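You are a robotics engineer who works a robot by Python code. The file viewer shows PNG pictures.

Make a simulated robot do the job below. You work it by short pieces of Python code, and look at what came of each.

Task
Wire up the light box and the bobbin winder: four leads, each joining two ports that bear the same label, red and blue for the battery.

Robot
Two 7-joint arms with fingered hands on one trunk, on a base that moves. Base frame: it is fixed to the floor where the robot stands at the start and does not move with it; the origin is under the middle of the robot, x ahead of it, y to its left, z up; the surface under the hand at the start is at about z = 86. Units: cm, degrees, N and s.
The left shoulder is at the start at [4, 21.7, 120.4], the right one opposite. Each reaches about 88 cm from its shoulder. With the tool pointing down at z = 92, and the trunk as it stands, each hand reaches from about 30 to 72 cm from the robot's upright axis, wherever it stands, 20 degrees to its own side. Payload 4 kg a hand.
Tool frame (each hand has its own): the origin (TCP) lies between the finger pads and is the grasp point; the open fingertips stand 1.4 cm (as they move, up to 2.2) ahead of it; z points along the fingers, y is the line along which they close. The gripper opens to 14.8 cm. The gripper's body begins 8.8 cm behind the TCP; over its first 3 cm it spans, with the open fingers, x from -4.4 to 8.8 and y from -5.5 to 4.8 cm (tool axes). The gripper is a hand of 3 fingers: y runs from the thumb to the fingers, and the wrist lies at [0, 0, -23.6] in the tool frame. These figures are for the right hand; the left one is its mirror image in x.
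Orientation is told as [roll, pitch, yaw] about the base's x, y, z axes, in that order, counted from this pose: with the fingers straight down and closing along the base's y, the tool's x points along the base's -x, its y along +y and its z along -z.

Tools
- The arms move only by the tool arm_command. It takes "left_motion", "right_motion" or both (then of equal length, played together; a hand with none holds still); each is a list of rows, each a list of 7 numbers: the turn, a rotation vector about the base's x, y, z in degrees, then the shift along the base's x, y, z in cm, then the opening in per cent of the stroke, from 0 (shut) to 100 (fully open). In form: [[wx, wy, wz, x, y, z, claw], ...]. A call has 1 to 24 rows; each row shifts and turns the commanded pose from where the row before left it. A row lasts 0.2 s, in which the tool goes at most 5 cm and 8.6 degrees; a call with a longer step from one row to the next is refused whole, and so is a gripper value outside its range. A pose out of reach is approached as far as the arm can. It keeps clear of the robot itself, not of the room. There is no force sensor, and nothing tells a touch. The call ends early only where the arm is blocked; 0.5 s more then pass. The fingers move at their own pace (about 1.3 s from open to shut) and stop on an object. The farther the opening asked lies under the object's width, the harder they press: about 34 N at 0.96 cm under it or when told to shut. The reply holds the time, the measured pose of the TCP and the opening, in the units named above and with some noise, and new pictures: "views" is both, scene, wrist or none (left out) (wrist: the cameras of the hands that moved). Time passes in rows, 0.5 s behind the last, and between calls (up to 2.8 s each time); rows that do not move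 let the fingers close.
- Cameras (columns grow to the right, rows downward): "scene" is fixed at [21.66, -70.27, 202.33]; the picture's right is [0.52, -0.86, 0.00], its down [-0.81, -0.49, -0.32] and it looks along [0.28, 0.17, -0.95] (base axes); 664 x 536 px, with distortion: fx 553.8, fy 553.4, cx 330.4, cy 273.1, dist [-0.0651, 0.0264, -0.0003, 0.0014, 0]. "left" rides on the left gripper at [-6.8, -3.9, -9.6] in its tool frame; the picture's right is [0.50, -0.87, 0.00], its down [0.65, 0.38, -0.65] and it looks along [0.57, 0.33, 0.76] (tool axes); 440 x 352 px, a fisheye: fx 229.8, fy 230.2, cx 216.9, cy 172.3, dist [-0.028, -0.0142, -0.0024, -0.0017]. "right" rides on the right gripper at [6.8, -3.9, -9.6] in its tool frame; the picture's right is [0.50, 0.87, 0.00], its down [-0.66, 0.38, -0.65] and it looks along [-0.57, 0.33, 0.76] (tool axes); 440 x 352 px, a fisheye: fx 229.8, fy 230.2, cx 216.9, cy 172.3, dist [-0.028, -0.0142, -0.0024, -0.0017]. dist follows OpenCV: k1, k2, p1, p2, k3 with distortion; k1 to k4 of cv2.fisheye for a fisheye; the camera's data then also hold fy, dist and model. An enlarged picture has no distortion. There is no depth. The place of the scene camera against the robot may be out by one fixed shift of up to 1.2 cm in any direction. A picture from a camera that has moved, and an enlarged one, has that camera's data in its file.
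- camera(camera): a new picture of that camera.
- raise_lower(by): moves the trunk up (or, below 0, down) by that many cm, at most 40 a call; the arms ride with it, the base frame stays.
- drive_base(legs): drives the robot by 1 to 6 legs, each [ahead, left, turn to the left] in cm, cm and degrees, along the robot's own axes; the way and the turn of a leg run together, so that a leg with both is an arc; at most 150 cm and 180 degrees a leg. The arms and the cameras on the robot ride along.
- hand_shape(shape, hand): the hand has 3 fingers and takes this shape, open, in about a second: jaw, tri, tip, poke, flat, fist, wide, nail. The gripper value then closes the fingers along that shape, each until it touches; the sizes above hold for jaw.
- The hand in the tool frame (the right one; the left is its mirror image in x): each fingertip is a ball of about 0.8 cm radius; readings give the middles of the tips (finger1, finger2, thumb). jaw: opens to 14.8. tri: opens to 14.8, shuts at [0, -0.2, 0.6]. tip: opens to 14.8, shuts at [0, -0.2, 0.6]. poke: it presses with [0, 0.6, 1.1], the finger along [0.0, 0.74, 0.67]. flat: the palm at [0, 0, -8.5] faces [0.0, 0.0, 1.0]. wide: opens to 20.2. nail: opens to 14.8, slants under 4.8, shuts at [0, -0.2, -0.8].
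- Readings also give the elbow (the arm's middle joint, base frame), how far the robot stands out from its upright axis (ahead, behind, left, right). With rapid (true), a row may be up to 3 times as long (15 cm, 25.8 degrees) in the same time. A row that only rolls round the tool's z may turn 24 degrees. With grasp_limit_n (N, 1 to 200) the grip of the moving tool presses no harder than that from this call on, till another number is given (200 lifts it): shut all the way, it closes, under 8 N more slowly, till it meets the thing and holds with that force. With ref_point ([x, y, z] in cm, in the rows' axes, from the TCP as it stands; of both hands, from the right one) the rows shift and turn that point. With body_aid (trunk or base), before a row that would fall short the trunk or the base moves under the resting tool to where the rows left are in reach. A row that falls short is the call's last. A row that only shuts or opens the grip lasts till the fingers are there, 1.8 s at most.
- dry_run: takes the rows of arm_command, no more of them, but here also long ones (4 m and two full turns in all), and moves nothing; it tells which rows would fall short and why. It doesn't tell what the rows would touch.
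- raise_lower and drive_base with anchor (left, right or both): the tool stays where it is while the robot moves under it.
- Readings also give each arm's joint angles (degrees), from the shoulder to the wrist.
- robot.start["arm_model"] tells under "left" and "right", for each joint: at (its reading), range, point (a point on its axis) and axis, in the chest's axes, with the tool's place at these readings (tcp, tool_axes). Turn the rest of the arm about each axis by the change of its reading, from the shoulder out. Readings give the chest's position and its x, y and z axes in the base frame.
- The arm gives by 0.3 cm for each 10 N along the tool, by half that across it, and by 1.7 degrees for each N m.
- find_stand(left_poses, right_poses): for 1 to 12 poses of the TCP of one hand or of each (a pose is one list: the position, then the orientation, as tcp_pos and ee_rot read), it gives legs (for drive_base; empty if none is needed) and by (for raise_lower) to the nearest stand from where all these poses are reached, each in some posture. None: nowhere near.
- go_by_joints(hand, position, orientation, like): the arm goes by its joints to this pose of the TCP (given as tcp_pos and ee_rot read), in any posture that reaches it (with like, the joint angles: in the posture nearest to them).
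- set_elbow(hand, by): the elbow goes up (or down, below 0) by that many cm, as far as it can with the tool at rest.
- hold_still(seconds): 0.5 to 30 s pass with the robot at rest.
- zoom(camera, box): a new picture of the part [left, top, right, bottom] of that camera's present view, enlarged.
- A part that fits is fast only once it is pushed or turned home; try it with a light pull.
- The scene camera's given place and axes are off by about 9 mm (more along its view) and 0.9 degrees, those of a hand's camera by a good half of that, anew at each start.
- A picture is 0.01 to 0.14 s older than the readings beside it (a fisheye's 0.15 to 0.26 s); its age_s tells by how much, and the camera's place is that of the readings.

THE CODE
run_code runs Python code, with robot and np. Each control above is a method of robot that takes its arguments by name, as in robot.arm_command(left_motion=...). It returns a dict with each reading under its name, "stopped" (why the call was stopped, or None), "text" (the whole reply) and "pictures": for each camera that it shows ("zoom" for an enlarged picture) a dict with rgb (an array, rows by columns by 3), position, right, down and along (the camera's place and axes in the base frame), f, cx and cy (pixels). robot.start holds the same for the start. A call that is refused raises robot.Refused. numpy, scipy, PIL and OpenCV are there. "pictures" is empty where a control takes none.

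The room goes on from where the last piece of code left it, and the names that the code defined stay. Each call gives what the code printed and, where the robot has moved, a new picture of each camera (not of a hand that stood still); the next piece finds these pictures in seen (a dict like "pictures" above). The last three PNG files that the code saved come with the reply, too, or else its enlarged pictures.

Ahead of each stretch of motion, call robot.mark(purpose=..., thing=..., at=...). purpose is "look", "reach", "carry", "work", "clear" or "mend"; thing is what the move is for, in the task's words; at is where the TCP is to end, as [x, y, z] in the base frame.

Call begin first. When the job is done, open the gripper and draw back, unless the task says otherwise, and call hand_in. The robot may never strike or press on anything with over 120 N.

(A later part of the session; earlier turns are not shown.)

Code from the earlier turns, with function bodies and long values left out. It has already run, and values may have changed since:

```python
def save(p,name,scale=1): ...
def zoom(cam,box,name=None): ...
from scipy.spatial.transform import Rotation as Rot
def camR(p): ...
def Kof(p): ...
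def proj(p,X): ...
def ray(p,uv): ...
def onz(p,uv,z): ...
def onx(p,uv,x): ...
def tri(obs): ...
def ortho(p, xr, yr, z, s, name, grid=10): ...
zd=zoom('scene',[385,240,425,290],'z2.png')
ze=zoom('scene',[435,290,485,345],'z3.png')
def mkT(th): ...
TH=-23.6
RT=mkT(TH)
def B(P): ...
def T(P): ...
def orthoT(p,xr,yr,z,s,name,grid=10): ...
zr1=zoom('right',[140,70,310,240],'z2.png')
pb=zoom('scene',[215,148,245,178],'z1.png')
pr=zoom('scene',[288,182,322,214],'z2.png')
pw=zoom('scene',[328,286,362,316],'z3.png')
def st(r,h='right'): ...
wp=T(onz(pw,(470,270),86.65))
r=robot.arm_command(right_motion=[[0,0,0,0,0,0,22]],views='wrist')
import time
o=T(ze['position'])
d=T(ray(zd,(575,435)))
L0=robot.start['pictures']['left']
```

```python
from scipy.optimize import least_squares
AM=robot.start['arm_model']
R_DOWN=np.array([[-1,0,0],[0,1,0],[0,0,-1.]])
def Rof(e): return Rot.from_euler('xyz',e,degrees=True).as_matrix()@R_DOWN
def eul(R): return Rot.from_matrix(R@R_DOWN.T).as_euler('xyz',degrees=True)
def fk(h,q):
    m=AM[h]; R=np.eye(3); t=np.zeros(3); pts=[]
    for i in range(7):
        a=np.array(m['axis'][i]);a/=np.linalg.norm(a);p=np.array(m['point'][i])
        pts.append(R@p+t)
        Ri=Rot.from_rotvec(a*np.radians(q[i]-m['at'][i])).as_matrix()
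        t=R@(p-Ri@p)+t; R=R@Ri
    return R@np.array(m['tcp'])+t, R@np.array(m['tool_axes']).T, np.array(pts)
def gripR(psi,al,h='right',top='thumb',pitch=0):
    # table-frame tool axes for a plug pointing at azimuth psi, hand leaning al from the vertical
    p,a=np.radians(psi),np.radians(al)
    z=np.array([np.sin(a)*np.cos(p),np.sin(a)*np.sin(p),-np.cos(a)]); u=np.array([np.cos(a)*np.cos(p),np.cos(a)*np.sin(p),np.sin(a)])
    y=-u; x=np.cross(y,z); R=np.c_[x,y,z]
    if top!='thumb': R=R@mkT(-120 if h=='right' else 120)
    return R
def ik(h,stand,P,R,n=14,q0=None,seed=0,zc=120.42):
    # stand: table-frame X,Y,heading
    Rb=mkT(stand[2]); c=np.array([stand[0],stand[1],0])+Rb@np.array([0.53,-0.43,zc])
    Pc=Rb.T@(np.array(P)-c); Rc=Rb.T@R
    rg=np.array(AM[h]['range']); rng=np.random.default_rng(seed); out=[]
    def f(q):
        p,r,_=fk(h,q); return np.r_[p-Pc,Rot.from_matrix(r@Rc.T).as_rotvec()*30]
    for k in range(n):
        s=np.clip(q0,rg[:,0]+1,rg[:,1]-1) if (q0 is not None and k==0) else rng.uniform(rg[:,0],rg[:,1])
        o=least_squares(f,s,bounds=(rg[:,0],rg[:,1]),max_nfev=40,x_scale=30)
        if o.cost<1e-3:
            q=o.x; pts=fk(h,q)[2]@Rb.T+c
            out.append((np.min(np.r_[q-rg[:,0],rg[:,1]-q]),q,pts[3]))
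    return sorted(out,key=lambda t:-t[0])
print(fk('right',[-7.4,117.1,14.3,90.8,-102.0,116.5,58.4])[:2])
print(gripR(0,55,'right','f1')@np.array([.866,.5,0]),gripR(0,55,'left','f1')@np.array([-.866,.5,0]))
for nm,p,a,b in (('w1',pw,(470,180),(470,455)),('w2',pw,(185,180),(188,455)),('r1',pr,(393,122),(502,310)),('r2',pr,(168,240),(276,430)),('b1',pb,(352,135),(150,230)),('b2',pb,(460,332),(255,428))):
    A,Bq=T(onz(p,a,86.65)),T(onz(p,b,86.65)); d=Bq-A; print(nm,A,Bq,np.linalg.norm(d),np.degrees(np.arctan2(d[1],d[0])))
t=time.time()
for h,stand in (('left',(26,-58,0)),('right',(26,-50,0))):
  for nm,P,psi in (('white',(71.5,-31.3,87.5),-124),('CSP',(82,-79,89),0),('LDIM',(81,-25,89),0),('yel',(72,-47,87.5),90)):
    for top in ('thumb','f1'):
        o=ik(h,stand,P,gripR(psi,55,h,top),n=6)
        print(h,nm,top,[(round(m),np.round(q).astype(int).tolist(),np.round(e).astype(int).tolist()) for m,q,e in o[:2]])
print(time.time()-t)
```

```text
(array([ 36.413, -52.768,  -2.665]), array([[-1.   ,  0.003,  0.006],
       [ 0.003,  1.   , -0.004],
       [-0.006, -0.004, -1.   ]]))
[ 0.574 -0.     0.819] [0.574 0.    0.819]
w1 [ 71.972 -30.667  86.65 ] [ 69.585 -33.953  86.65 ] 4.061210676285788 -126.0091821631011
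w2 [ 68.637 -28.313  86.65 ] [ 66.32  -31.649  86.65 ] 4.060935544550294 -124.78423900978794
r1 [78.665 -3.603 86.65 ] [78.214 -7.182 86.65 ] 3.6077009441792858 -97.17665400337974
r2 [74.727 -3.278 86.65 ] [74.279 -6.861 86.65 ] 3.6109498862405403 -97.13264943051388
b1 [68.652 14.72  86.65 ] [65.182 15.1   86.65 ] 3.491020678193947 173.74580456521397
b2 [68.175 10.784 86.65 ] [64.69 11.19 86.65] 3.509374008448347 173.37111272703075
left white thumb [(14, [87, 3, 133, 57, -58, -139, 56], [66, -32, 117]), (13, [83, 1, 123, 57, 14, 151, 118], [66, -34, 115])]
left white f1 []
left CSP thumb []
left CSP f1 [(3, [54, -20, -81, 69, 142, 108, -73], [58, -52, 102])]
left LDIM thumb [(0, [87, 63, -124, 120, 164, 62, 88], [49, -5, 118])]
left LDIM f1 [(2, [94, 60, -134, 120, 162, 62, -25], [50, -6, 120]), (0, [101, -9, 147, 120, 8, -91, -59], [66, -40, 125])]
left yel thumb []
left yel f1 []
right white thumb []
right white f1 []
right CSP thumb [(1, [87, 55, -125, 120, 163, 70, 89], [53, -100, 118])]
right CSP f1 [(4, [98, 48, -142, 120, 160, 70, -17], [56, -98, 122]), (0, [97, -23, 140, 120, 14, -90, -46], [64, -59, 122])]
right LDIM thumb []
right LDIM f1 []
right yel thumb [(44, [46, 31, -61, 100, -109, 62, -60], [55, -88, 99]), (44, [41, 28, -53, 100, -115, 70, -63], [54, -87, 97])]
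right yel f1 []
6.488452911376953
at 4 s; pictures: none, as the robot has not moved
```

```python
_A={h:np.array([np.array(a)/np.linalg.norm(a) for a in AM[h]['axis']]) for h in AM}
_P={h:np.array(AM[h]['point']) for h in AM}; RG=np.array(AM['left']['range'])
def rodb(a,t):
    K=np.array([[0,-a[2],a[1]],[a[2],0,-a[0]],[-a[1],a[0],0]])
    return np.eye(3)+np.sin(t)[:,None,None]*K+(1-np.cos(t))[:,None,None]*(K@K)
def fkb(h,Q):
    n=len(Q);R=np.tile(np.eye(3),(n,1,1));t=np.zeros((n,3));pts=[];axs=[]
    D=np.radians(Q-np.array(AM[h]['at']))
    for i in range(7):
        p=_P[h][i];pts.append(R@p+t);axs.append(R@_A[h][i])
        Ri=rodb(_A[h][i],D[:,i]); t=np.einsum('nij,nj->ni',R,p-Ri@p)+t;R=R@Ri
    return R@np.array(AM[h]['tcp'])+t,R@np.array(AM[h]['tool_axes']).T,np.stack(pts,1),np.stack(axs,1)
def ikb(h,stand,P,R,n=120,Q0=None,zc=120.42,it=40,center=0.05):
    Rb=mkT(stand[2]); c=np.array([stand[0],stand[1],0])+Rb@np.array([0.53,-0.43,zc])
    Pc=Rb.T@(np.array(P)-c); Rc=Rb.T@R
    Q=np.random.default_rng(0).uniform(RG[:,0],RG[:,1],(n,7)) if Q0 is None else np.array(Q0,float).reshape(-1,7)
    mid=RG.mean(1);hw=(RG[:,1]-RG[:,0])/2
    for k in range(it):
        p,r,pts,axs=fkb(h,Q)
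        e=np.c_[Pc-p,Rot.from_matrix(Rc@r.transpose(0,2,1)).as_rotvec()*30]
        J=np.concatenate([np.cross(axs,p[:,None]-pts),axs*30],2).transpose(0,2,1)
        Ji=J.transpose(0,2,1)@np.linalg.inv(J@J.transpose(0,2,1)+np.eye(6)*(4 if k<it-10 else .1))
        d=np.einsum('nij,nj->ni',Ji,e)
        if k<it-6:
            g=-((Q-mid)/hw)**7*center*8; d+=g-np.einsum('nij,nj->ni',Ji@J,g)
        d/=np.maximum(1,np.abs(d).max(1)/0.5)[:,None]
        Q=np.clip(Q+np.degrees(d),RG[:,0],RG[:,1])
    p,r,pts,axs=fkb(h,Q); err=np.linalg.norm(np.c_[Pc-p,Rot.from_matrix(Rc@r.transpose(0,2,1)).as_rotvec()*30],axis=1)
    m=np.minimum(Q-RG[:,0],RG[:,1]-Q).min(1); E=pts[:,3]@Rb.T+c
    out=[]
    for i in np.argsort(-m):
        if err[i]<0.1 and not any(np.abs(Q[i]-o[1]).max()<50 for o in out): out.append((m[i],Q[i],E[i]))
    return out
def show(o,k=3): return [(round(m),np.round(q).astype(int).tolist(),np.round(e).astype(int).tolist()) for m,q,e in o[:k]]
t=time.time()
for zc in (120.4,130):
 for h,stand in (('left',(22,-58,0)),('right',(15,-45,0)),('left',(15,-45,0))):
  print('==',h,stand,zc)
  for nm,P,psi in (('white',(71.5,-31.3,87.5),-125),('CSP',(82,-79,89),0),('B12',(82,-51,89),0),('LDIM',(81,-25,89),0),('yel',(72,-47,87.5),90)):
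    for top in ('thumb','f1'):
        print(nm,top,show(ikb(h,stand,P,gripR(psi,55,h,top),zc=zc),2))
print(time.time()-t)
```

```text
== left (22, -58, 0) 120.4
white thumb [(13, [81, 9, 133, 34, -44, -151, 79], [61, -29, 113]), (13, [81, 31, -131, 34, -151, -123, 85], [58, -20, 113])]
white f1 [(32, [74, 34, -102, 34, -83, 129, 64], [57, -19, 111]), (13, [81, 9, 133, 34, -44, -151, -41], [61, -29, 113])]
CSP thumb [(2, [64, -21, -90, 60, 38, -96, -62], [56, -52, 106])]
CSP f1 []
B12 thumb [(36, [36, 15, -51, 108, 26, -101, -96], [49, -29, 92]), (36, [74, 24, -104, 108, 43, -97, -49], [59, -24, 110])]
B12 f1 [(28, [26, 5, -35, 108, 17, -98, 125], [44, -35, 89]), (26, [26, 5, -35, 108, 138, 98, -115], [44, -35, 89])]
LDIM thumb [(32, [21, 46, -27, 112, 39, -71, -120], [38, -11, 97]), (32, [56, 62, -80, 112, 29, -60, -86], [43, -6, 110])]
LDIM f1 [(32, [16, 9, 14, 112, 43, -91, 77], [39, -30, 87]), (32, [26, 52, -37, 112, 37, -68, 128], [39, -9, 100])]
yel thumb [(13, [85, -10, -127, 63, 141, -140, 37], [61, -45, 116]), (11, [88, -12, -133, 63, -134, 131, 115], [61, -46, 117])]
yel f1 [(13, [85, -10, -127, 63, 141, -140, -83], [61, -45, 116]), (11, [88, -12, -134, 63, -134, 131, -5], [61, -46, 117])]
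== right (15, -45, 0) 120.4
white thumb []
white f1 []
CSP thumb [(50, [72, 54, -97, 94, 30, -47, -87], [42, -94, 113]), (50, [39, 46, -44, 94, 40, -60, -121], [38, -92, 101])]
CSP f1 [(50, [41, 47, -48, 94, 39, -58, 122], [38, -92, 102]), (39, [26, 16, 4, 94, 39, -78, 80], [38, -77, 91])]
B12 thumb [(43, [69, 20, -92, 91, 38, -85, -68], [52, -76, 108]), (21, [33, -1, -29, 91, 143, 86, 6], [41, -65, 91])]
B12 f1 [(28, [37, 5, -38, 91, 18, -88, 126], [43, -68, 93]), (21, [32, -1, -29, 91, 143, 86, -114], [41, -65, 91])]
LDIM thumb []
LDIM f1 []
yel thumb [(52, [70, 29, -90, 70, -61, 55, -92], [50, -82, 109]), (44, [48, 21, -43, 70, -112, 86, -90], [47, -78, 99])]
yel f1 [(44, [50, 22, -48, 70, 120, -82, 18], [47, -79, 100]), (35, [80, 27, -112, 70, -34, 46, 135], [52, -81, 114])]
== left (15, -45, 0) 120.4
white thumb []
white f1 []
CSP thumb []
CSP f1 []
B12 thumb [(25, [68, 2, -91, 76, 40, -88, -67], [53, -25, 107]), (14, [41, -9, -44, 76, 137, 87, 22], [44, -32, 95])]
B12 f1 [(16, [43, -7, -49, 76, 12, -88, 138], [45, -30, 96]), (14, [41, -9, -45, 76, 138, 87, -97], [44, -31, 95])]
LDIM thumb [(44, [35, 27, -38, 100, 31, -81, -115], [40, -9, 94]), (44, [68, 40, -91, 100, 34, -72, -76], [47, -2, 109])]
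LDIM f1 [(44, [32, 23, -32, 100, 30, -82, 119], [40, -11, 93]), (10, [96, 29, -137, 100, 30, -62, -161], [52, -7, 122])]
yel thumb []
yel f1 []
== left (22, -58, 0) 130
white thumb []
white f1 []
CSP thumb []
CSP f1 []
B12 thumb [(45, [55, 22, -94, 96, 25, -87, -61], [55, -25, 110]), (24, [17, 2, -31, 96, 140, 74, 14], [40, -37, 96])]
B12 f1 [(30, [21, 7, -38, 96, 4, -77, 124], [41, -34, 97]), (24, [17, 2, -30, 96, 140, 74, -106], [39, -37, 96])]
LDIM thumb [(44, [19, 45, -37, 100, 22, -53, -116], [37, -12, 105]), (44, [50, 56, -88, 100, 10, -51, -76], [44, -8, 116])]
LDIM f1 [(44, [9, 25, -7, 100, 32, -60, 89], [34, -21, 98]), (13, [81, 49, -134, 100, 2, -56, -159], [51, -10, 124])]
yel thumb [(11, [67, -12, -116, 44, 118, -141, 29], [58, -47, 115]), (7, [72, -16, -134, 44, -142, 127, 112], [58, -48, 118])]
yel f1 [(11, [67, -12, -116, 44, 118, -141, -91], [58, -47, 115]), (7, [72, -16, -134, 44, -142, 126, -8], [58, -48, 118])]
== right (15, -45, 0) 130
white thumb []
white f1 []
CSP thumb [(63, [53, 47, -83, 81, 17, -39, -90], [41, -92, 114]), (8, [38, -15, 55, 81, 25, -70, 139], [43, -59, 103])]
CSP f1 [(61, [30, 38, -38, 81, 29, -46, 109], [36, -88, 105]), (29, [23, 6, 14, 81, 33, -61, 58], [36, -72, 98])]
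B12 thumb [(39, [58, 16, -92, 78, 24, -73, -70], [50, -74, 111]), (20, [27, -3, -27, 78, 144, 65, 16], [38, -64, 99])]
B12 f1 [(27, [32, 4, -40, 78, 5, -68, 125], [40, -68, 100]), (20, [27, -3, -27, 78, 144, 65, -104], [38, -64, 99])]
LDIM thumb []
LDIM f1 []
yel thumb [(45, [61, 22, -90, 53, -57, 57, -109], [50, -78, 113]), (40, [47, 17, -50, 53, 121, -77, 119], [46, -75, 107])]
yel f1 [(45, [66, 22, -102, 53, -41, 53, 126], [51, -78, 115]), (40, [46, 17, -47, 53, 120, -79, -1], [46, -75, 107])]
== left (15, -45, 0) 130
white thumb []
white f1 []
CSP thumb []
CSP f1 []
B12 thumb [(21, [58, -2, -91, 62, 24, -75, -70], [50, -28, 111]), (13, [37, -10, -45, 62, 137, 68, 37], [42, -32, 103])]
B12 f1 [(13, [37, -10, -47, 62, -4, -69, 136], [42, -32, 103]), (13, [37, -10, -46, 62, 138, 68, -83], [42, -32, 103])]
LDIM thumb [(56, [46, 34, -72, 88, 19, -62, -89], [43, -5, 109]), (3, [20, -4, 3, 88, 161, 62, -20], [34, -26, 97])]
LDIM f1 [(48, [30, 25, -42, 88, 17, -63, 124], [38, -10, 102]), (18, [20, -5, 3, 88, 14, -62, 72], [34, -26, 97])]
yel thumb []
yel f1 []
2.61847186088562
at 4 s; pictures: none, as the robot has not moved
```

```python
def track(h,stand,wps,q0,zc=120.42,al=55,top='f1',n=8):
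    # wps: list of (P,psi); follow with null-space centring, return worst margin and postures
    q=np.array(q0,float);worst=999;qs=[]
    for (Pa,pa),(Pb,pb_) in zip(wps[:-1],wps[1:]):
        for s in np.linspace(0,1,n+1)[1:]:
            o=ikb(h,stand,np.array(Pa)*(1-s)+np.array(Pb)*s,gripR(pa*(1-s)+pb_*s,al,h,top),Q0=q,zc=zc,it=16)
            if not o or np.abs(o[0][1]-q).max()>60: return -1,qs
            q=o[0][1];worst=min(worst,o[0][0])
        qs.append((np.round(q).astype(int).tolist(),np.round(o[0][2]).astype(int).tolist()))
    return worst,qs
def best(h,stand,wps,zc,tops=('f1','thumb'),al=55):
    res=[]
    for top in tops:
        for m,q,e in ikb(h,stand,wps[0][0],gripR(wps[0][1],al,h,top),zc=zc,n=60)[:4]:
            w,qs=track(h,stand,wps,q,zc,al,top)
            res.append((round(min(w,m)),top,np.round(q).astype(int).tolist(),np.round(e).astype(int).tolist(),qs[-1:] ))
    return sorted(res,key=lambda t:-t[0])
JY=[((72.3,-47,87.5),90),((72,-52,97),80),((76,-87,91),0),((83,-87,89),0)]
JW=[((71.5,-31.3,87.5),-126),((71,-36,97),-115),((76,-69,91),0),((83,-69,89),0)]
JW2=[((72,-36,87.5),105),((72,-42,97),95),((76,-79,91),0),((83,-79,89),0)]
t=time.time()
for stand in ((28,-55,-15),(28,-55,0),(30,-50,-10),(24,-50,-15),(33,-58,0)):
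  for zc in (120.4,128):
    print('==',stand,zc)
    for nm,h,J in (('Y','right',JY),('W','left',JW),('W2','right',JW2)):
        print('  ',nm,best(h,stand,J,zc)[:1])
print(time.time()-t)
```

```text
== (28, -55, -15) 120.4
   Y [(16, 'f1', [65, 11, -91, 87, 115, -44, 24], [57, -89, 105], [([23, 19, -20, 109, 40, -82, 97], [39, -92, 90])])]
   W [(1, 'f1', [29, 63, -37, 81, 161, -119, -3], [56, -8, 106], [([22, -13, -36, 100, -5, -106, 136], [50, -49, 89])])]
   W2 [(11, 'f1', [58, -12, -75, 60, 121, -72, 14], [58, -75, 102], [([22, 9, -25, 112, 31, -88, 102], [41, -86, 88])])]
== (28, -55, -15) 128
   Y [(25, 'f1', [54, 8, -85, 76, 114, -48, 13], [55, -87, 107], [([18, 19, -23, 100, 32, -65, 91], [37, -91, 96])])]
   W [(9, 'f1', [25, 54, -32, 70, 153, -122, -10], [56, -11, 108], [([17, -12, -36, 91, -15, -90, 137], [47, -48, 95])])]
   W2 [(7, 'f1', [51, -16, -72, 45, 119, -73, 0], [56, -72, 107], [([17, 10, -27, 103, 22, -70, 97], [38, -86, 94])])]
== (28, -55, 0) 120.4
   Y [(6, 'f1', [65, 29, -91, 101, 101, -35, 37], [62, -92, 106], [([9, 23, 1, 121, 43, -87, 97], [40, -91, 88])])]
   W [(1, 'f1', [54, 44, -59, 67, 163, -127, 0], [56, -10, 105], [([29, -18, -52, 88, 0, -103, 141], [50, -47, 92])])]
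   W2 [(4, 'f1', [62, 9, -82, 79, 118, -55, 20], [64, -79, 104], [([11, 12, -6, 124, 33, -94, 100], [42, -84, 86])])]
== (28, -55, 0) 128
   Y [(15, 'f1', [60, 26, -96, 91, 109, -28, 19], [61, -90, 111], [([3, 23, -3, 111, 33, -68, 92], [37, -91, 95])])]
   W [(5, 'f1', [43, 33, -37, 54, 152, -143, 1], [55, -15, 106], [([24, -17, -51, 78, -10, -87, 141], [48, -47, 98])])]
   W2 [(14, 'f1', [52, 5, -77, 68, 117, -58, 9], [61, -77, 106], [([5, 13, -9, 114, 23, -74, 96], [38, -85, 93])])]
== (30, -50, -10) 120.4
   Y [(12, 'f1', [68, 25, -95, 99, 114, -37, 23], [59, -90, 107], [([16, 31, -13, 114, 46, -78, 98], [39, -92, 91])])]
   W [(0, 'f1', [35, 55, -42, 87, 155, -115, 4], [58, -4, 103], [([26, -19, -46, 89, -5, -107, 144], [52, -46, 91])])]
   W2 [(9, 'f1', [60, 5, -81, 79, 121, -62, 18], [62, -78, 103], [([15, 16, -13, 119, 38, -89, 98], [41, -84, 87])])]
== (30, -50, -10) 128
   Y [(21, 'f1', [56, 22, -89, 89, 114, -41, 13], [57, -88, 109], [([12, 29, -16, 104, 37, -61, 90], [37, -91, 97])])]
   W [(3, 'f1', [51, 56, -80, 77, -78, 93, 99], [61, -5, 114], [([22, -18, -46, 79, -15, -92, 145], [50, -45, 97])])]
   W2 [(18, 'f1', [51, 2, -77, 68, 118, -65, 8], [59, -75, 106], [([10, 17, -16, 109, 29, -70, 92], [37, -83, 94])])]
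== (24, -50, -15) 120.4
   Y [(27, 'f1', [60, 12, -77, 78, 121, -61, 18], [52, -85, 103], [([31, 25, -24, 97, 44, -72, 93], [38, -91, 93])])]
   W [(4, 'f1', [38, 54, -39, 75, 158, -122, 3], [56, -7, 104], [([32, -16, -38, 84, -4, -101, 142], [50, -47, 92])])]
   W2 [(13, 'f1', [75, -10, -107, 51, -48, 60, 135], [58, -72, 111], [([29, 15, -26, 102, 36, -80, 99], [39, -85, 91])])]
== (24, -50, -15) 128
   Y [(31, 'f1', [51, 8, -72, 67, 119, -64, 7], [50, -82, 106], [([26, 22, -24, 88, 38, -57, 84], [36, -89, 99])])]
   W [(6, 'f1', [33, 46, -35, 63, 150, -125, -5], [56, -10, 107], [([28, -15, -38, 74, -14, -87, 143], [48, -46, 98])])]
   W2 [(7, 'f1', [62, -16, -96, 32, -64, 71, 124], [55, -68, 112], [([25, 15, -29, 93, 28, -63, 95], [37, -85, 97])])]
== (33, -58, 0) 120.4
   Y [(-1, 'f1', [67, 26, -98, 110, 77, -30, 61], [68, -93, 107], [([61, 35, -76, 128, 75, -55, 86], [65, -98, 106])])]
   W [(1, 'f1', [49, 53, -58, 78, 162, -122, -3], [56, -9, 106], [([19, -16, -51, 102, -3, -107, 136], [50, -49, 89])])]
   W2 [(-1, 'f1', [67, 7, -95, 87, 112, -39, 27], [71, -81, 106], [([65, 18, -78, 110, 92, -54, 64], [70, -89, 106])])]
== (33, -58, 0) 128
   Y [(6, 'f1', [24, 14, -46, 100, 85, -75, 37], [53, -86, 96], [([-4, 17, -1, 121, 30, -72, 91], [38, -91, 93])])]
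   W [(8, 'f1', [57, 50, -86, 67, -83, 105, 85], [59, -10, 114], [([14, -14, -50, 93, -13, -91, 136], [47, -48, 95])])]
   W2 [(7, 'f1', [55, 5, -90, 77, 112, -43, 16], [67, -80, 107], [([-2, 11, -11, 123, 18, -77, 99], [39, -86, 92])])]
22.70353412628174
at 4 s; pictures: none, as the robot has not moved
```

```python
LAST=r
def standT(r):
    x,y,hd=r['robot x, y, heading']; p=T([x,y,0]); return np.array([p[0],p[1],hd-TH])
def leg_to(s0,s1):
    d=mkT(s0[2]).T@np.array([s1[0]-s0[0],s1[1]-s0[1],0]); th=np.radians(s1[2]-s0[2])
    V=np.eye(2) if abs(th)<1e-4 else np.array([[np.sin(th),-(1-np.cos(th))],[1-np.cos(th),np.sin(th)]])/th
    a=np.linalg.solve(V,d[:2]); return [float(a[0]),float(a[1]),float(s1[2]-s0[2])]
robot.mark(purpose='reach',thing='yellow lead',at=[float(v) for v in B([72.3,-47,87.5])])
lg=leg_to(standT(LAST),(7,-15,-18)); print(lg)
r=LAST=robot.drive_base(legs=[lg]); st(r); print(standT(r))
p=robot.camera(camera='right')['pictures']['right']; R1=p
save(p,'z1.png',2)
pl=robot.camera(camera='left')['pictures']['left']; L1=pl
```

```text
[6.48356524847877, -15.688252302571314, -41.6]
t 7.1 stopped None right tcp [-8.71, -80.74, 117.23] T [ 24.343 -77.474 117.23 ] rot [0.0, -0.1, -43.0] w 3.21
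   tips [[2.11, 1.17, -0.8], [-2.11, 1.19, -0.85], [-0.07, -2.44, -0.83]] q [-7.3, 117.2, 14.4, 91.1, -101.9, 116.5, 58.6] elbow [ -2.255 -68.775 137.4  ]
[  6.586 -14.9   -19.6  ]
at 7 s; pictures: scene, right, left, z1.png
```

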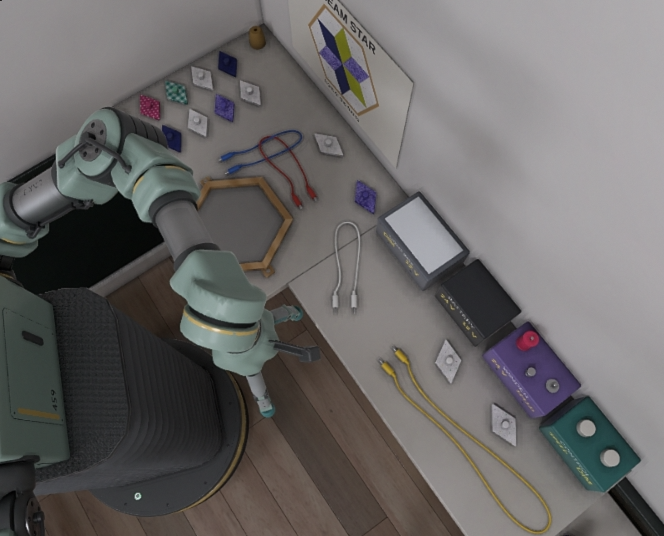

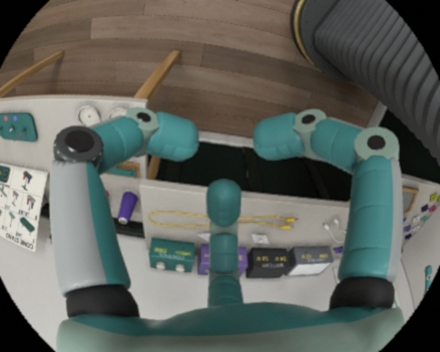

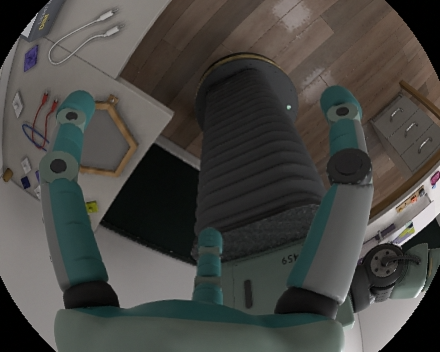

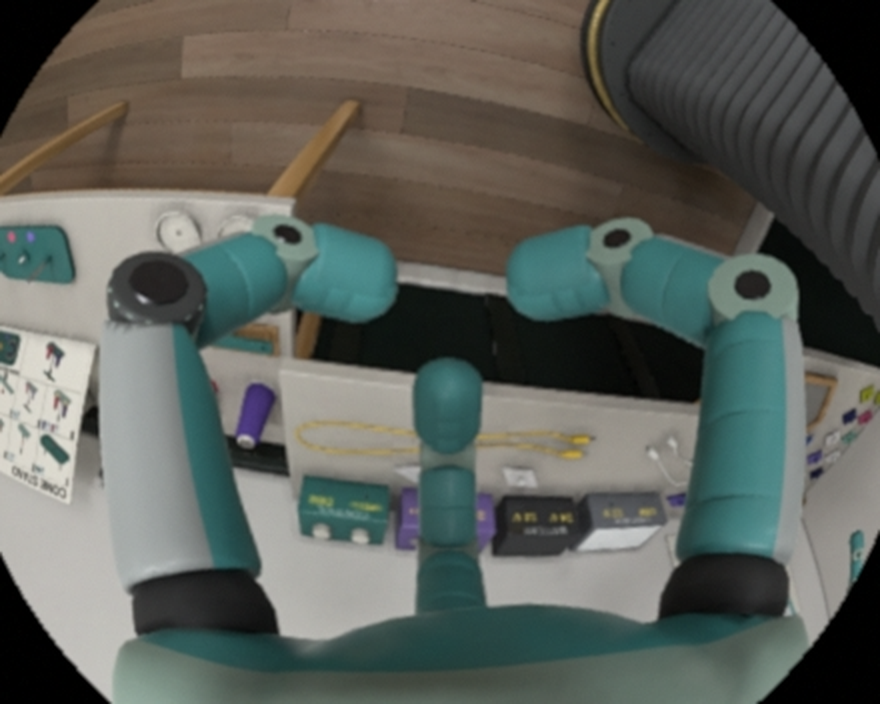

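```python
a=zoom('right',[60,80,200,240],'z1.png')
zf1=zoom('right',[240,225,340,295],'z2.png')
zf2=zoom('right',[140,220,220,290],'z3.png')
d=T(ray(R1,(146,99)));o=T(R1['position']); print(o, T(onz(R1,(176,52),0)), [o+d*(z-o[2])/d[2] for z in (70,75,80,86)])
```

```text
[ 16.732 -78.988 126.91 ] [ 43.537 -96.958   0.   ] [array([ 42.796, -93.886,  70.   ]), array([ 40.506, -92.577,  75.   ]), array([ 38.216, -91.268,  80.   ]), array([ 35.468, -89.698,  86.   ])]
at 7 s; pictures: z1.png, z2.png, z3.png
```

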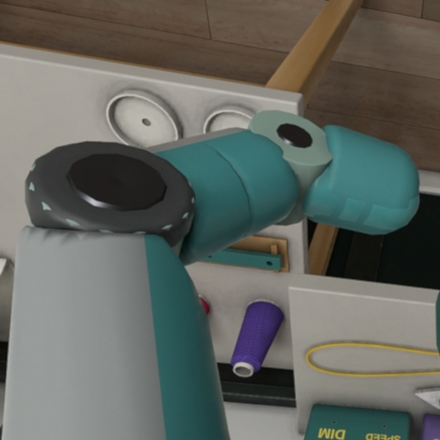

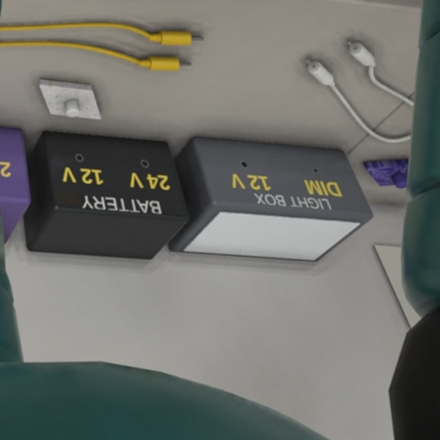

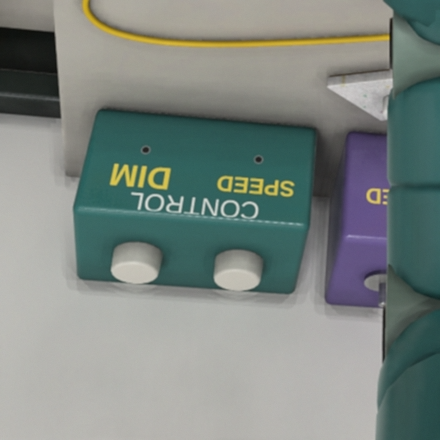

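```python
S1=robot.camera(camera='scene')['pictures']['scene']
def zoomat(cam,p,PT,half,name=None):
    u=proj(p,B(PT))[0]; H,W=p['rgb'].shape[:2]
    return zoom(cam,[int(max(0,u[0]-half)),int(max(0,u[1]-half)),int(min(W,u[0]+half)),int(min(H,u[1]+half))],name)
PORT0={'LDIM':(85,-25.6,88.4),'L12':(85,-33.7,88.4),'B24':(86.4,-44.1,88.4),'B12':(86.4,-51.2,88.4),'W24':(86.4,-61.3,88.4),'WSP':(86.4,-69.3,88.4),'CSP':(86.3,-79.3,88.4),'CDIM':(86.3,-87,88.4)}
SP0={k:zoomat('scene',S1,v,30) for k,v in PORT0.items()}
RP1={k:zoomat('right',R1,v,30) for k,v in PORT0.items()}
py=zoomat('scene',S1,(70.3,-46.5,86.6),25,'z1.png')
lg=leg_to(standT(LAST),(27,-52,-19.6)); print(lg)
r=LAST=robot.drive_base(legs=[lg]); st(r); st(r,'left'); print(standT(r))
```

```text
[31.676732692772436, -28.102814518402756, 0.0]
t 10.5 stopped None right tcp [-4.12, -122.62, 117.04] T [  45.315 -114.014  117.04 ] rot [0.1, 0.0, -42.3] w 3.21
   tips [[2.11, 1.17, -0.8], [-2.11, 1.19, -0.85], [-0.07, -2.44, -0.83]] q [-7.3, 117.2, 14.3, 91.1, -101.9, 116.6, 58.6] elbow [  18.745 -105.75   137.3  ]
t 10.5 stopped None left tcp [32.2, -93.78, 121.18] T [ 67.052 -73.045 121.18 ] rot [0.0, 0.1, -42.2] w 14.79
   tips [[-7.05, 4.12, 0.59], [7.05, 4.13, 0.6], [0.0, -8.17, 0.59]] q [122.0, 0.1, -91.0, 74.1, -100.1, 120.6, -55.4] elbow [ 66.177 -45.24  139.56 ]
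[ 27.315 -51.655 -18.7  ]
at 10 s; pictures: scene, right, left, z1.png
```

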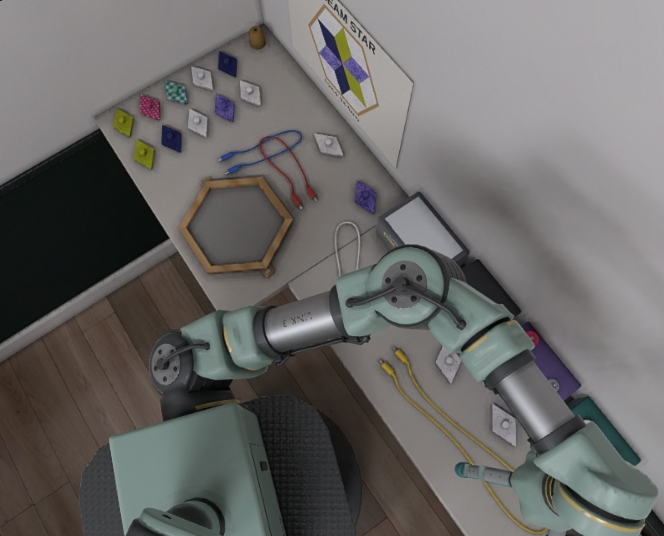

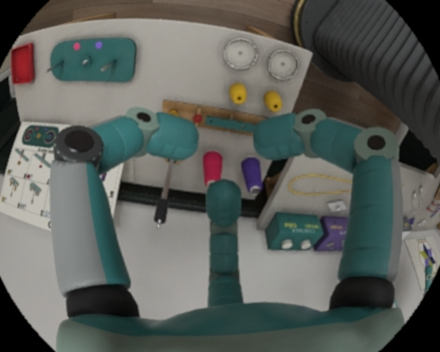

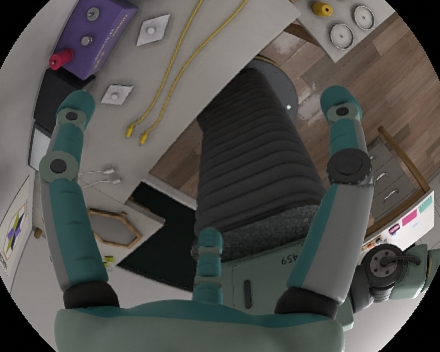

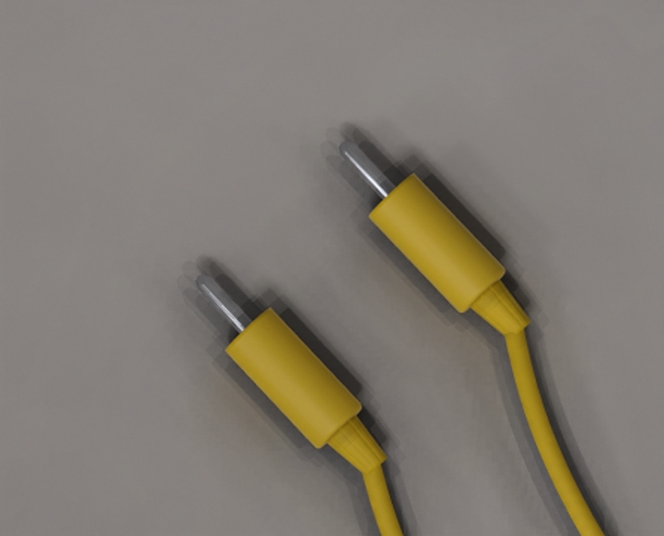

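```python
from scipy.spatial.transform import Slerp
R2=seen['right'];L2=seen['left']
RP2={k:zoomat('right',R2,PORT0[k],30) for k in ('CSP','CDIM','WSP')}
LP2={'Y':zoomat('left',L2,(70.3,-46.5,86.6),30,'z1.png'),'W':zoomat('left',L2,(69,-31,86.6),30),'WSP':zoomat('left',L2,PORT0['WSP'],30,'z2.png'),'W24':zoomat('left',L2,PORT0['W24'],30)}
print({a:b for a,b in LP2['Y'].items() if a!='rgb'}); print({a:b for a,b in L2.items() if a!='rgb'})
def poseT(r,h): return T(r[h+'_tcp_pos']), RT.T@Rof(r[h+'_ee_rot'])
def mkrows(P0,R0,wps,g0,n=None,vmax=4.5,wmax=8.0,ease=True):
    # wps: [(P,R,grip)] in table axes; returns rows in base axes
    Ps=[np.array(P0,float)]+[np.array(w[0],float) for w in wps]; Rs=[R0]+[w[1] for w in wps]; gs=[g0]+[w[2] for w in wps]
    L=[max(np.linalg.norm(Ps[i+1]-Ps[i])/vmax,np.degrees(Rot.from_matrix(Rs[i+1]@Rs[i].T).magnitude())/wmax,1e-3) for i in range(len(wps))]
    c=np.r_[0,np.cumsum(L)]
    if n is None: n=int(np.ceil(c[-1]+(1 if ease and c[-1]>2 else 0)))
    w=np.ones(n)
    if ease and n>2: w[0]=w[-1]=0.5
    s=np.r_[0,np.cumsum(w)]/w.sum()*c[-1]; s[-1]=c[-1]; s=np.minimum(s,c[-1])
    Pn=np.c_[[np.interp(s,c,[p[k] for p in Ps]) for k in range(3)]].T; Rn=Slerp(c,Rot.from_matrix(np.array(Rs)))(s); gn=np.interp(s,c,gs)
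    return [[float(v) for v in np.r_[B((Rn[i+1]*Rn[i].inv()).as_rotvec(degrees=True)),B(Pn[i+1]-Pn[i]),gn[i+1]]] for i in range(n)]
for h,P,psi in (('left',(74,-27.5,101),-126),('right',(72.5,-53,95),88)):
    P0,Rc=poseT(LAST,h)
    for top in ('thumb','f1'):
        Rg=gripR(psi,55,h,top); rows=mkrows(P0,Rc,[(P,Rg,22)],22)
        print(h,top,len(rows),Rot.from_matrix(Rg@Rc.T).as_rotvec(degrees=True))
        if len(rows)<=24:
            d=robot.dry_run(**{h+'_motion':rows}); print(d['text'], [k for k in d])
```

```text
{'position': array([  34.54, -101.05,  130.96]), 'right': array([-0.952, -0.306, -0.   ]), 'down': array([-0.232,  0.719,  0.655]), 'along': array([-0.2  ,  0.624, -0.756]), 'f': 1316.6, 'cx': 767.7, 'cy': 501.0, 'age_s': 0.202}
{'position': array([  34.54, -101.05,  130.96]), 'right': array([-0.952, -0.306, -0.   ]), 'down': array([-0.232,  0.719,  0.655]), 'along': array([-0.2  ,  0.624, -0.756]), 'f': 229.8, 'cx': 216.9, 'cy': 172.3, 'fy': 230.2, 'dist': array([-0.028, -0.014, -0.002, -0.002]), 'model': 'fisheye', 'age_s': 0.202}
left thumb 13 [-49.092  25.234 -15.991]
every row is in reach
left fingertips at the last pose, as now bent (base frame): [[62.0, -59.8, 97.4], [54.8, -47.6, 97.4], [52.3, -57.3, 107.5]] ['stopped', 'text', 'every row is in reach', 'left fingertips at the last pose, as now bent (base frame)', 'pictures']
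left f1 19 [ -58.577  -37.537 -124.299]
left hand would fall short: row 14, 15, 16, 17, 18, 19 (row 14: joint 7 at its end (1 is at the shoulder); short by 1.7 cm and 5.0 degrees; another posture of the arm reaches the last pose; with body_aid the robot looks for a place from which the rows are in reach)
left fingertips at the last pose, as now bent (base frame): [[52.3, -57.3, 107.5], [62.0, -59.9, 97.4], [54.8, -47.7, 97.4]] ['stopped', 'text', 'left hand would fall short', 'left fingertips at the last pose, as now bent (base frame)', 'pictures']
right thumb 22 [  13.843   75.799 -146.136]
right hand would fall short: row 12, 13, 14, 15, 16, 17, 18, 19, 20, 21, 22 (row 12: joint 2, 7 at its end (1 is at the shoulder); short by 0.6 cm and 1.0 degrees; another posture of the arm reaches the last pose; with body_aid the robot looks for a place from which the rows are in reach)
right fingertips at the last pose, as now bent (base frame): [[46.6, -79.9, 94.6], [42.8, -78.1, 94.6], [45.6, -77.1, 97.5]] ['stopped', 'text', 'right hand would fall short', 'right fingertips at the last pose, as now bent (base frame)', 'pictures']
right f1 17 [ 52.891  18.972 -39.826]
right hand would fall short: row 12, 13, 14, 15, 16, 17 (row 12: the arm would meet the other arm; short by 1.9 cm and 2.0 degrees; another posture of the arm reaches the last pose; with body_aid the robot looks for a place from which the rows are in reach)
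right fingertips at the last pose, as now bent (base frame): [[45.6, -77.1, 97.5], [46.6, -79.9, 94.5], [42.8, -78.0, 94.5]] ['stopped', 'text', 'right hand would fall short', 'right fingertips at the last pose, as now bent (base frame)', 'pictures']
at 10 s; pictures: scene, z1.png, z2.png
```

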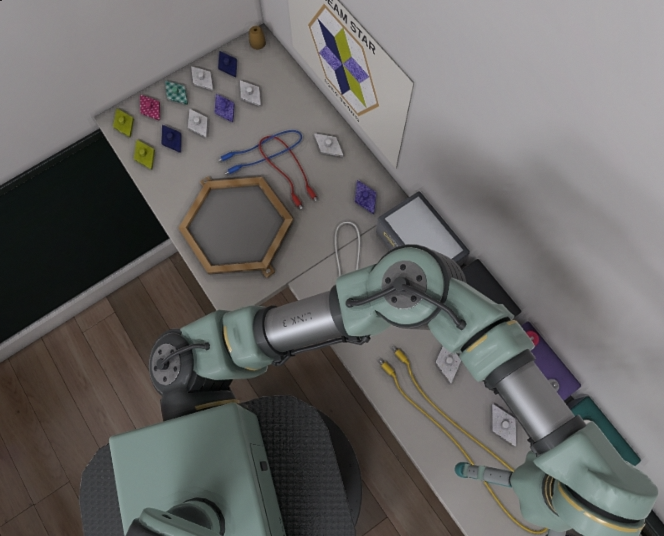

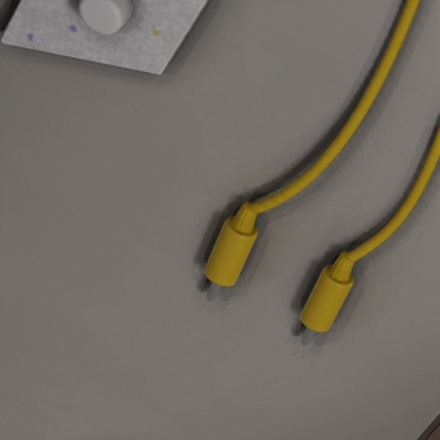

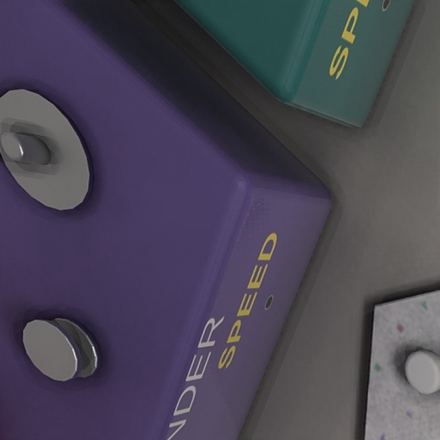

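```python
TOP={'right':'f1','left':'thumb'}; AL=55
def GR(h,psi,al=None): return gripR(psi,AL if al is None else al,h,TOP[h])
def longrows(P0,R0,wps):
    rows=[];P,R=np.array(P0,float),R0
    for w in wps:
        rows.append([float(v) for v in np.r_[B(Rot.from_matrix(w[1]@R.T).as_rotvec(degrees=True)),B(np.array(w[0])-P),w[2]]]);P,R=np.array(w[0],float),w[1]
    return rows
Lh=((71,-28,102),GR('left',-126),100); Rh=((72.5,-54,96),GR('right',88),20)
rl=mkrows(*poseT(LAST,'left'),[Lh],100,n=18); rr=mkrows(*poseT(LAST,'right'),[Rh],22,n=18)
print(robot.dry_run(left_motion=rl,right_motion=rr)['text'])
wr=[Rh,((72.3,-47,87.5),GR('right',88),20),((72,-50,95),GR('right',85),20),((72,-70,95),GR('right',40),20),((76,-87,91),GR('right',0),20),((83,-87,89),GR('right',0),20),((74,-87,96),GR('right',0),20),((66,-90,105),GR('right',40),20),((66,-90,105),GR('right',40),20),((66,-90,105),GR('right',40),20),((66,-90,105),GR('right',40),20),((66,-90,105),GR('right',40),20),((66,-90,105),GR('right',40),20)]
wl=[Lh]*8+[((71.5,-31.3,87.5),GR('left',-126),20),((71,-34,97),GR('left',-120),20),((72,-50,97),GR('left',-60),20),((76,-69,91),GR('left',0),20),((83,-69,89),GR('left',0),20)]
print(robot.dry_run(left_motion=longrows(*poseT(LAST,'left'),wl),right_motion=longrows(*poseT(LAST,'right'),wr))['text'])
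```

```text
right hand would fall short: row 14, 15, 16, 17, 18 (row 14: joint 1, 2 at its end (1 is at the shoulder); short by 3.8 cm and 4.0 degrees; another posture of the arm reaches the last pose; with body_aid the robot looks for a place from which the rows are in reach)
left fingertips at the last pose, as now bent (base frame): [[59.0, -59.0, 98.4], [51.8, -46.8, 98.4], [49.3, -56.5, 108.5]]
right fingertips at the last pose, as now bent (base frame): [[45.2, -78.0, 98.5], [46.2, -80.8, 95.5], [42.5, -79.0, 95.5]]
left hand would fall short: row 11, 12, 13 (row 11: joint 4 at its end (1 is at the shoulder); short by 0.5 cm and 2.0 degrees; another posture of the arm reaches the last pose; with body_aid the robot looks for a place from which the rows are in reach)
right hand would fall short: row 1, 2, 3, 4, 5, 6, 7 (row 1: joint 1, 2 at its end (1 is at the shoulder); short by 17.9 cm and 18.0 degrees; another posture of the arm reaches the last pose; with body_aid the robot looks for a place from which the rows are in reach)
left fingertips at the last pose, as now bent (base frame): [[49.5, -89.0, 85.4], [43.9, -102.0, 85.4], [53.2, -98.3, 95.5]]
right fingertips at the last pose, as now bent (base frame): [[25.2, -108.8, 107.5], [23.8, -111.4, 104.6], [22.7, -107.4, 104.6]]
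at 10 s; pictures: scene
```

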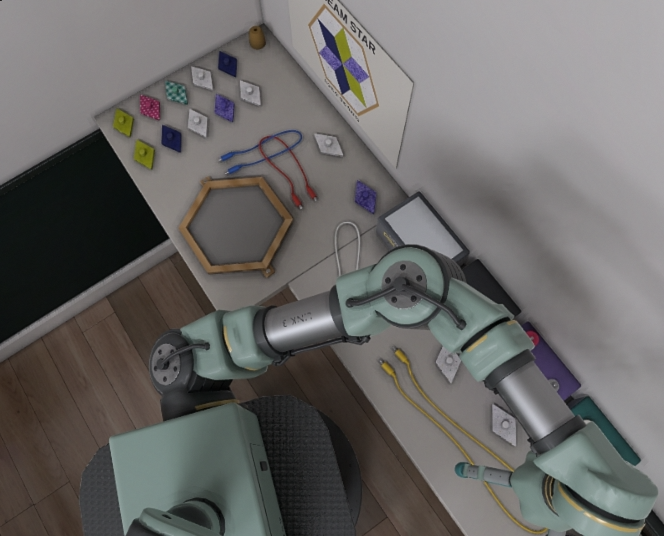

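```python
def zcur(): return LAST['chest position'][2]
def jpath(h,q0,q1,n=8):
    s=standT(LAST);Rb=mkT(s[2]); c=np.array([s[0],s[1],0])+Rb@np.array([0.53,-0.43,zcur()])
    p,r,pts,_=fkb(h,np.linspace(q0,q1,n+1))
    for i in range(n+1): print(np.round(p[i]@Rb.T+c),np.round(pts[i,5]@Rb.T+c),np.round(pts[i,3]@Rb.T+c))
o=ikb('right',standT(LAST),Rh[0],Rh[1],zc=zcur(),center=0.0,n=300); print(show(o,8))
o=ikb('right',standT(LAST),Rh[0],Rh[1],zc=zcur(),center=0.0,Q0=[75,15,-105,70,-45,55,126]); print(show(o,8))
jpath('right',LAST['right_joint angles'],o[0][1])
for P in ((72.3,-47,87.5),): print(show(ikb('right',standT(LAST),P,Rh[1],zc=zcur(),center=0.0,Q0=o[0][1])))
```

```text
[(42, [64, 19, -72, 93, 121, -67, 32], [52, -93, 106]), (26, [96, 16, -120, 93, -24, 32, 146], [56, -92, 123]), (22, [41, -1, -30, 93, 114, -119, 53], [49, -80, 95]), (13, [40, -3, -27, 93, -151, 123, 149], [49, -79, 94]), (12, [104, 9, -135, 93, -152, -32, -47], [57, -89, 128]), (2, [35, -18, -8, 93, 160, 162, 109], [49, -70, 94]), (0, [110, 2, -147, 93, 35, 40, 95], [58, -85, 131])]
[(13, [90, 18, -111, 93, -44, 36, 159], [55, -93, 120])]
[  45. -114.  118.] [  45. -114.  141.] [  19. -106.  137.]
[  44. -114.  110.] [  40. -119.  132.] [  15. -108.  130.]
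[  48. -111.  102.] [  40. -120.  122.] [  15. -109.  122.]
[  54. -104.   97.] [  45. -118.  113.] [  19. -109.  115.]
[ 62. -94.  94.] [  53. -112.  107.] [  25. -109.  110.]
[ 68. -83.  95.] [  61. -103.  105.] [  33. -107.  108.]
[ 72. -71.  97.] [ 67. -92. 106.] [  42. -104.  109.]
[ 73. -61.  97.] [ 71. -82. 108.] [ 50. -99. 113.]
[ 72. -54.  96.] [ 72. -73. 110.] [ 55. -93. 120.]
[(12, [80, 8, -113, 85, -45, 28, 160], [58, -87, 113])]
at 10 s; pictures: none, as the robot has not moved
```

```python
s=standT(LAST)
for top,q0 in (('f1',[64,19,-72,93,121,-67,32]),('thumb',[75,20,-90,93,-70,50,-85]),('thumb',[62,18,-68,93,-100,70,-85])):
    o=ikb('right',s,Rh[0],gripR(88,55,'right',top),zc=zcur(),center=0.0,Q0=q0); print(top,show(o))
    jpath('right',LAST['right_joint angles'],o[0][1])
for top in ('f1','thumb'):
    print(top,show(ikb('right',s,(83,-87,89),gripR(0,55,'right',top),zc=zcur(),center=0.0,n=300),8))
```

```text
f1 [(42, [64, 19, -72, 93, 121, -67, 32], [52, -93, 106])]
[  45. -114.  118.] [  45. -114.  141.] [  19. -106.  137.]
[  50. -110.  114.] [  41. -118.  133.] [  15. -108.  130.]
[  58. -107.  115.] [  41. -120.  124.] [  15. -109.  122.]
[  65. -108.  117.] [  44. -119.  115.] [  18. -109.  115.]
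[  72. -109.  115.] [  50. -114.  109.] [  23. -108.  109.]
[  81. -104.  107.] [  57. -107.  105.] [  29. -106.  104.]
[ 86. -90. 100.] [ 64. -97. 104.] [  37. -103.  103.]
[ 84. -70.  96.] [ 70. -85. 106.] [ 45. -98. 103.]
[ 72. -54.  96.] [ 72. -73. 110.] [ 52. -93. 106.]
thumb [(44, [79, 21, -94, 93, -71, 48, -67], [54, -94, 114])]
[  45. -114.  118.] [  45. -114.  141.] [  19. -106.  137.]
[  44. -115.  110.] [  41. -119.  133.] [  15. -108.  130.]
[  47. -113.  102.] [  40. -120.  123.] [  15. -109.  123.]
[  53. -107.   96.] [  44. -118.  115.] [  18. -109.  115.]
[ 60. -98.  92.] [  51. -113.  108.] [  24. -109.  110.]
[ 67. -87.  92.] [  59. -105.  105.] [  31. -107.  107.]
[ 72. -75.  93.] [ 66. -95. 105.] [  39. -104.  107.]
[ 73. -64.  95.] [ 70. -84. 107.] [  47. -100.  109.]
[ 72. -54.  96.] [ 72. -73. 110.] [ 54. -94. 114.]
thumb [(41, [61, 18, -67, 93, -100, 72, -65], [52, -92, 104])]
[  45. -114.  118.] [  45. -114.  141.] [  19. -106.  137.]
[  44. -115.  110.] [  41. -118.  133.] [  16. -108.  130.]
[  46. -114.  102.] [  41. -120.  124.] [  15. -109.  122.]
[  50. -109.   95.] [  44. -119.  116.] [  17. -109.  115.]
[  57. -101.   91.] [  50. -114.  109.] [  22. -108.  108.]
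[ 64. -91.  89.] [  57. -107.  105.] [  29. -106.  104.]
[ 70. -79.  90.] [ 64. -97. 104.] [  37. -102.  102.]
[ 73. -66.  93.] [ 69. -85. 106.] [ 45. -98. 102.]
[ 73. -54.  96.] [ 72. -73. 110.] [ 52. -92. 104.]
f1 [(41, [40, 35, -49, 103, 41, -66, 114], [39, -99, 98]), (21, [73, 42, -99, 103, 29, -51, 151], [43, -104, 112]), (17, [24, -6, 6, 103, 40, -90, 64], [42, -76, 89]), (2, [96, 32, -136, 103, 13, -46, -170], [49, -101, 122]), (2, [29, -21, 25, 103, 158, 95, 168], [46, -68, 92]), (0, [101, 27, -147, 103, 163, 47, 0], [51, -98, 125])]
thumb [(41, [76, 42, -105, 103, 27, -50, -84], [44, -104, 113]), (41, [41, 35, -50, 103, 41, -65, -125], [39, -99, 98]), (3, [27, -16, 19, 103, 161, 94, -65], [45, -71, 90]), (3, [28, -20, 23, 103, 35, -95, 167], [46, -69, 91]), (0, [24, -2, 2, 103, 41, -89, -172], [41, -78, 88]), (0, [100, 27, -146, 103, 164, 47, 118], [51, -99, 124])]
at 10 s; pictures: none, as the robot has not moved
```

```python
TOP['right']='thumb'
def mark(purpose,thing,PT): robot.mark(purpose=purpose,thing=thing,at=[float(v) for v in B(PT)])
GRIP={'left':100,'right':22}
def move(h,wps,n=None,vmax=4.5,wmax=8.0,views=None,frm=None,**kw):
    global LAST
    P0,Rc=frm if frm is not None else poseT(LAST,h)
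    rows=mkrows(P0,Rc,wps,GRIP[h],n=n,vmax=vmax,wmax=wmax)
    for i in range(0,len(rows),24):
        a={h+'_motion':rows[i:i+24]}; a.update(kw)
        if views: a['views']=views
        LAST=robot.arm_command(**a)
        if LAST['stopped']: break
    GRIP[h]=wps[-1][2]; st(LAST,h)
    P,R=poseT(LAST,h); print('   err',P-np.array(wps[-1][0]),Rot.from_matrix(R@wps[-1][1].T).as_rotvec(degrees=True))
    return LAST
def joints(h,P,R,like):
    global LAST
    LAST=robot.go_by_joints(hand=h,position=[float(v) for v in B(P)],orientation=[float(v) for v in eul(RT@R)],like=[float(v) for v in like]); st(LAST,h)
    P1,R1_=poseT(LAST,h); print('   err',P1-np.array(P),Rot.from_matrix(R1_@R.T).as_rotvec(degrees=True))
mark('reach','white lead',Lh[0])
move('left',[Lh])
mark('reach','yellow lead',(72.5,-55,99))
LAST=robot.hand_shape(shape='jaw',hand='right'); GRIP['right']=100
joints('right',(72.5,-55,99),GR('right',88),[80,22,-95,93,-71,48,-67])
```

```text
t 14.1 stopped None left tcp [53.91, -53.87, 102.22] T [ 70.968 -27.782 102.22 ] rot [-54.8, -0.1, -59.2] w 14.79
   tips [[-7.05, 4.12, 0.59], [7.05, 4.13, 0.6], [0.0, -8.17, 0.59]] q [73.7, 82.5, -79.6, 93.7, -74.4, 111.5, -134.6] elbow [ 56.35   -0.917 118.78 ]
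   err [-0.032  0.218  0.22 ] [ 0.104 -0.198  0.4  ]
t 19.7 stopped None right tcp [44.52, -79.32, 98.96] T [ 72.552 -54.862  98.96 ] rot [-54.9, 0.0, 154.5] w 14.69
   tips [[7.11, 4.1, 0.62], [-7.04, 4.12, 0.57], [-0.02, -8.2, 0.62]] q [81.7, 22.5, -91.5, 95.7, -71.3, 51.0, -65.5] elbow [ 52.909 -95.026 115.2  ]
   err [ 0.052  0.138 -0.04 ] [-0.1    0.003  0.1  ]
at 20 s; pictures: scene, right, left
```

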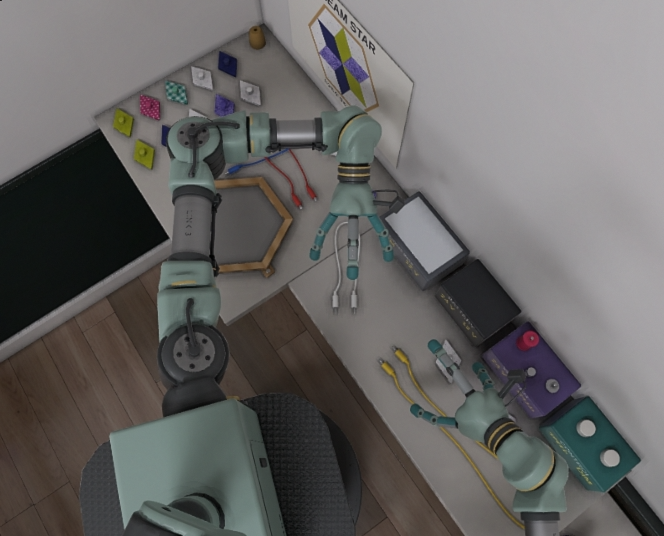

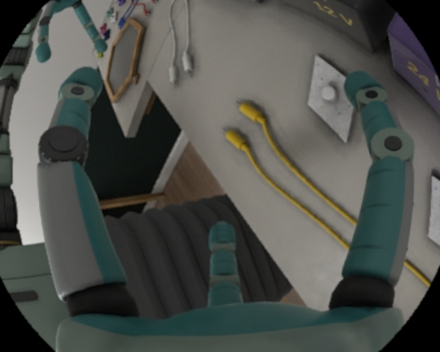

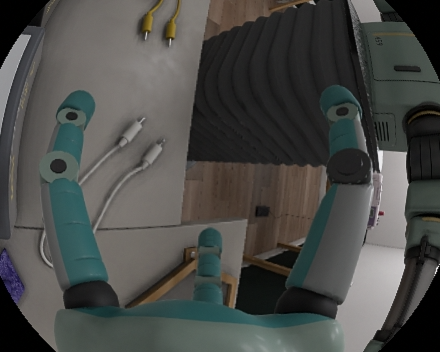

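```python
ps=[robot.camera(camera='right') for i in range(6)]
print(ps[0].keys()); 
for q in ps: p=q['pictures']['right']; print(p['position'],p['along'],p['right'])
print(np.abs(ps[0]['pictures']['right']['rgb'].astype(int)-ps[1]['pictures']['right']['rgb']).mean())
R3=seen['right'];L3=seen['left'];S3=seen['scene']; ST3=LAST
a=zoom('right',[215,85,289,159],'z1.png'); b=zoom('left',[125,0,199,74],'z2.png'); c=zoom('right',[295,50,385,145],'z3.png')
R3y,L3y,R3d=a,b,c
print(a['f'],a['position'])
```

```text
dict_keys(['stopped', 'text', 'taken', 'pictures'])
[ 48.23 -87.37 107.67] [-0.328  0.633 -0.701] [ 0.234 -0.665 -0.71 ]
[ 48.23 -87.37 107.67] [-0.328  0.633 -0.701] [ 0.234 -0.665 -0.71 ]
[ 48.23 -87.37 107.67] [-0.328  0.633 -0.701] [ 0.234 -0.665 -0.71 ]
[ 48.23 -87.37 107.67] [-0.328  0.633 -0.701] [ 0.234 -0.665 -0.71 ]
[ 48.23 -87.37 107.67] [-0.328  0.633 -0.701] [ 0.234 -0.665 -0.71 ]
[ 48.23 -87.37 107.67] [-0.328  0.633 -0.701] [ 0.234 -0.665 -0.71 ]
6.680148071625345
1224.9 [ 48.23 -87.37 107.67]
at 20 s; pictures: z1.png, z2.png, z3.png
```

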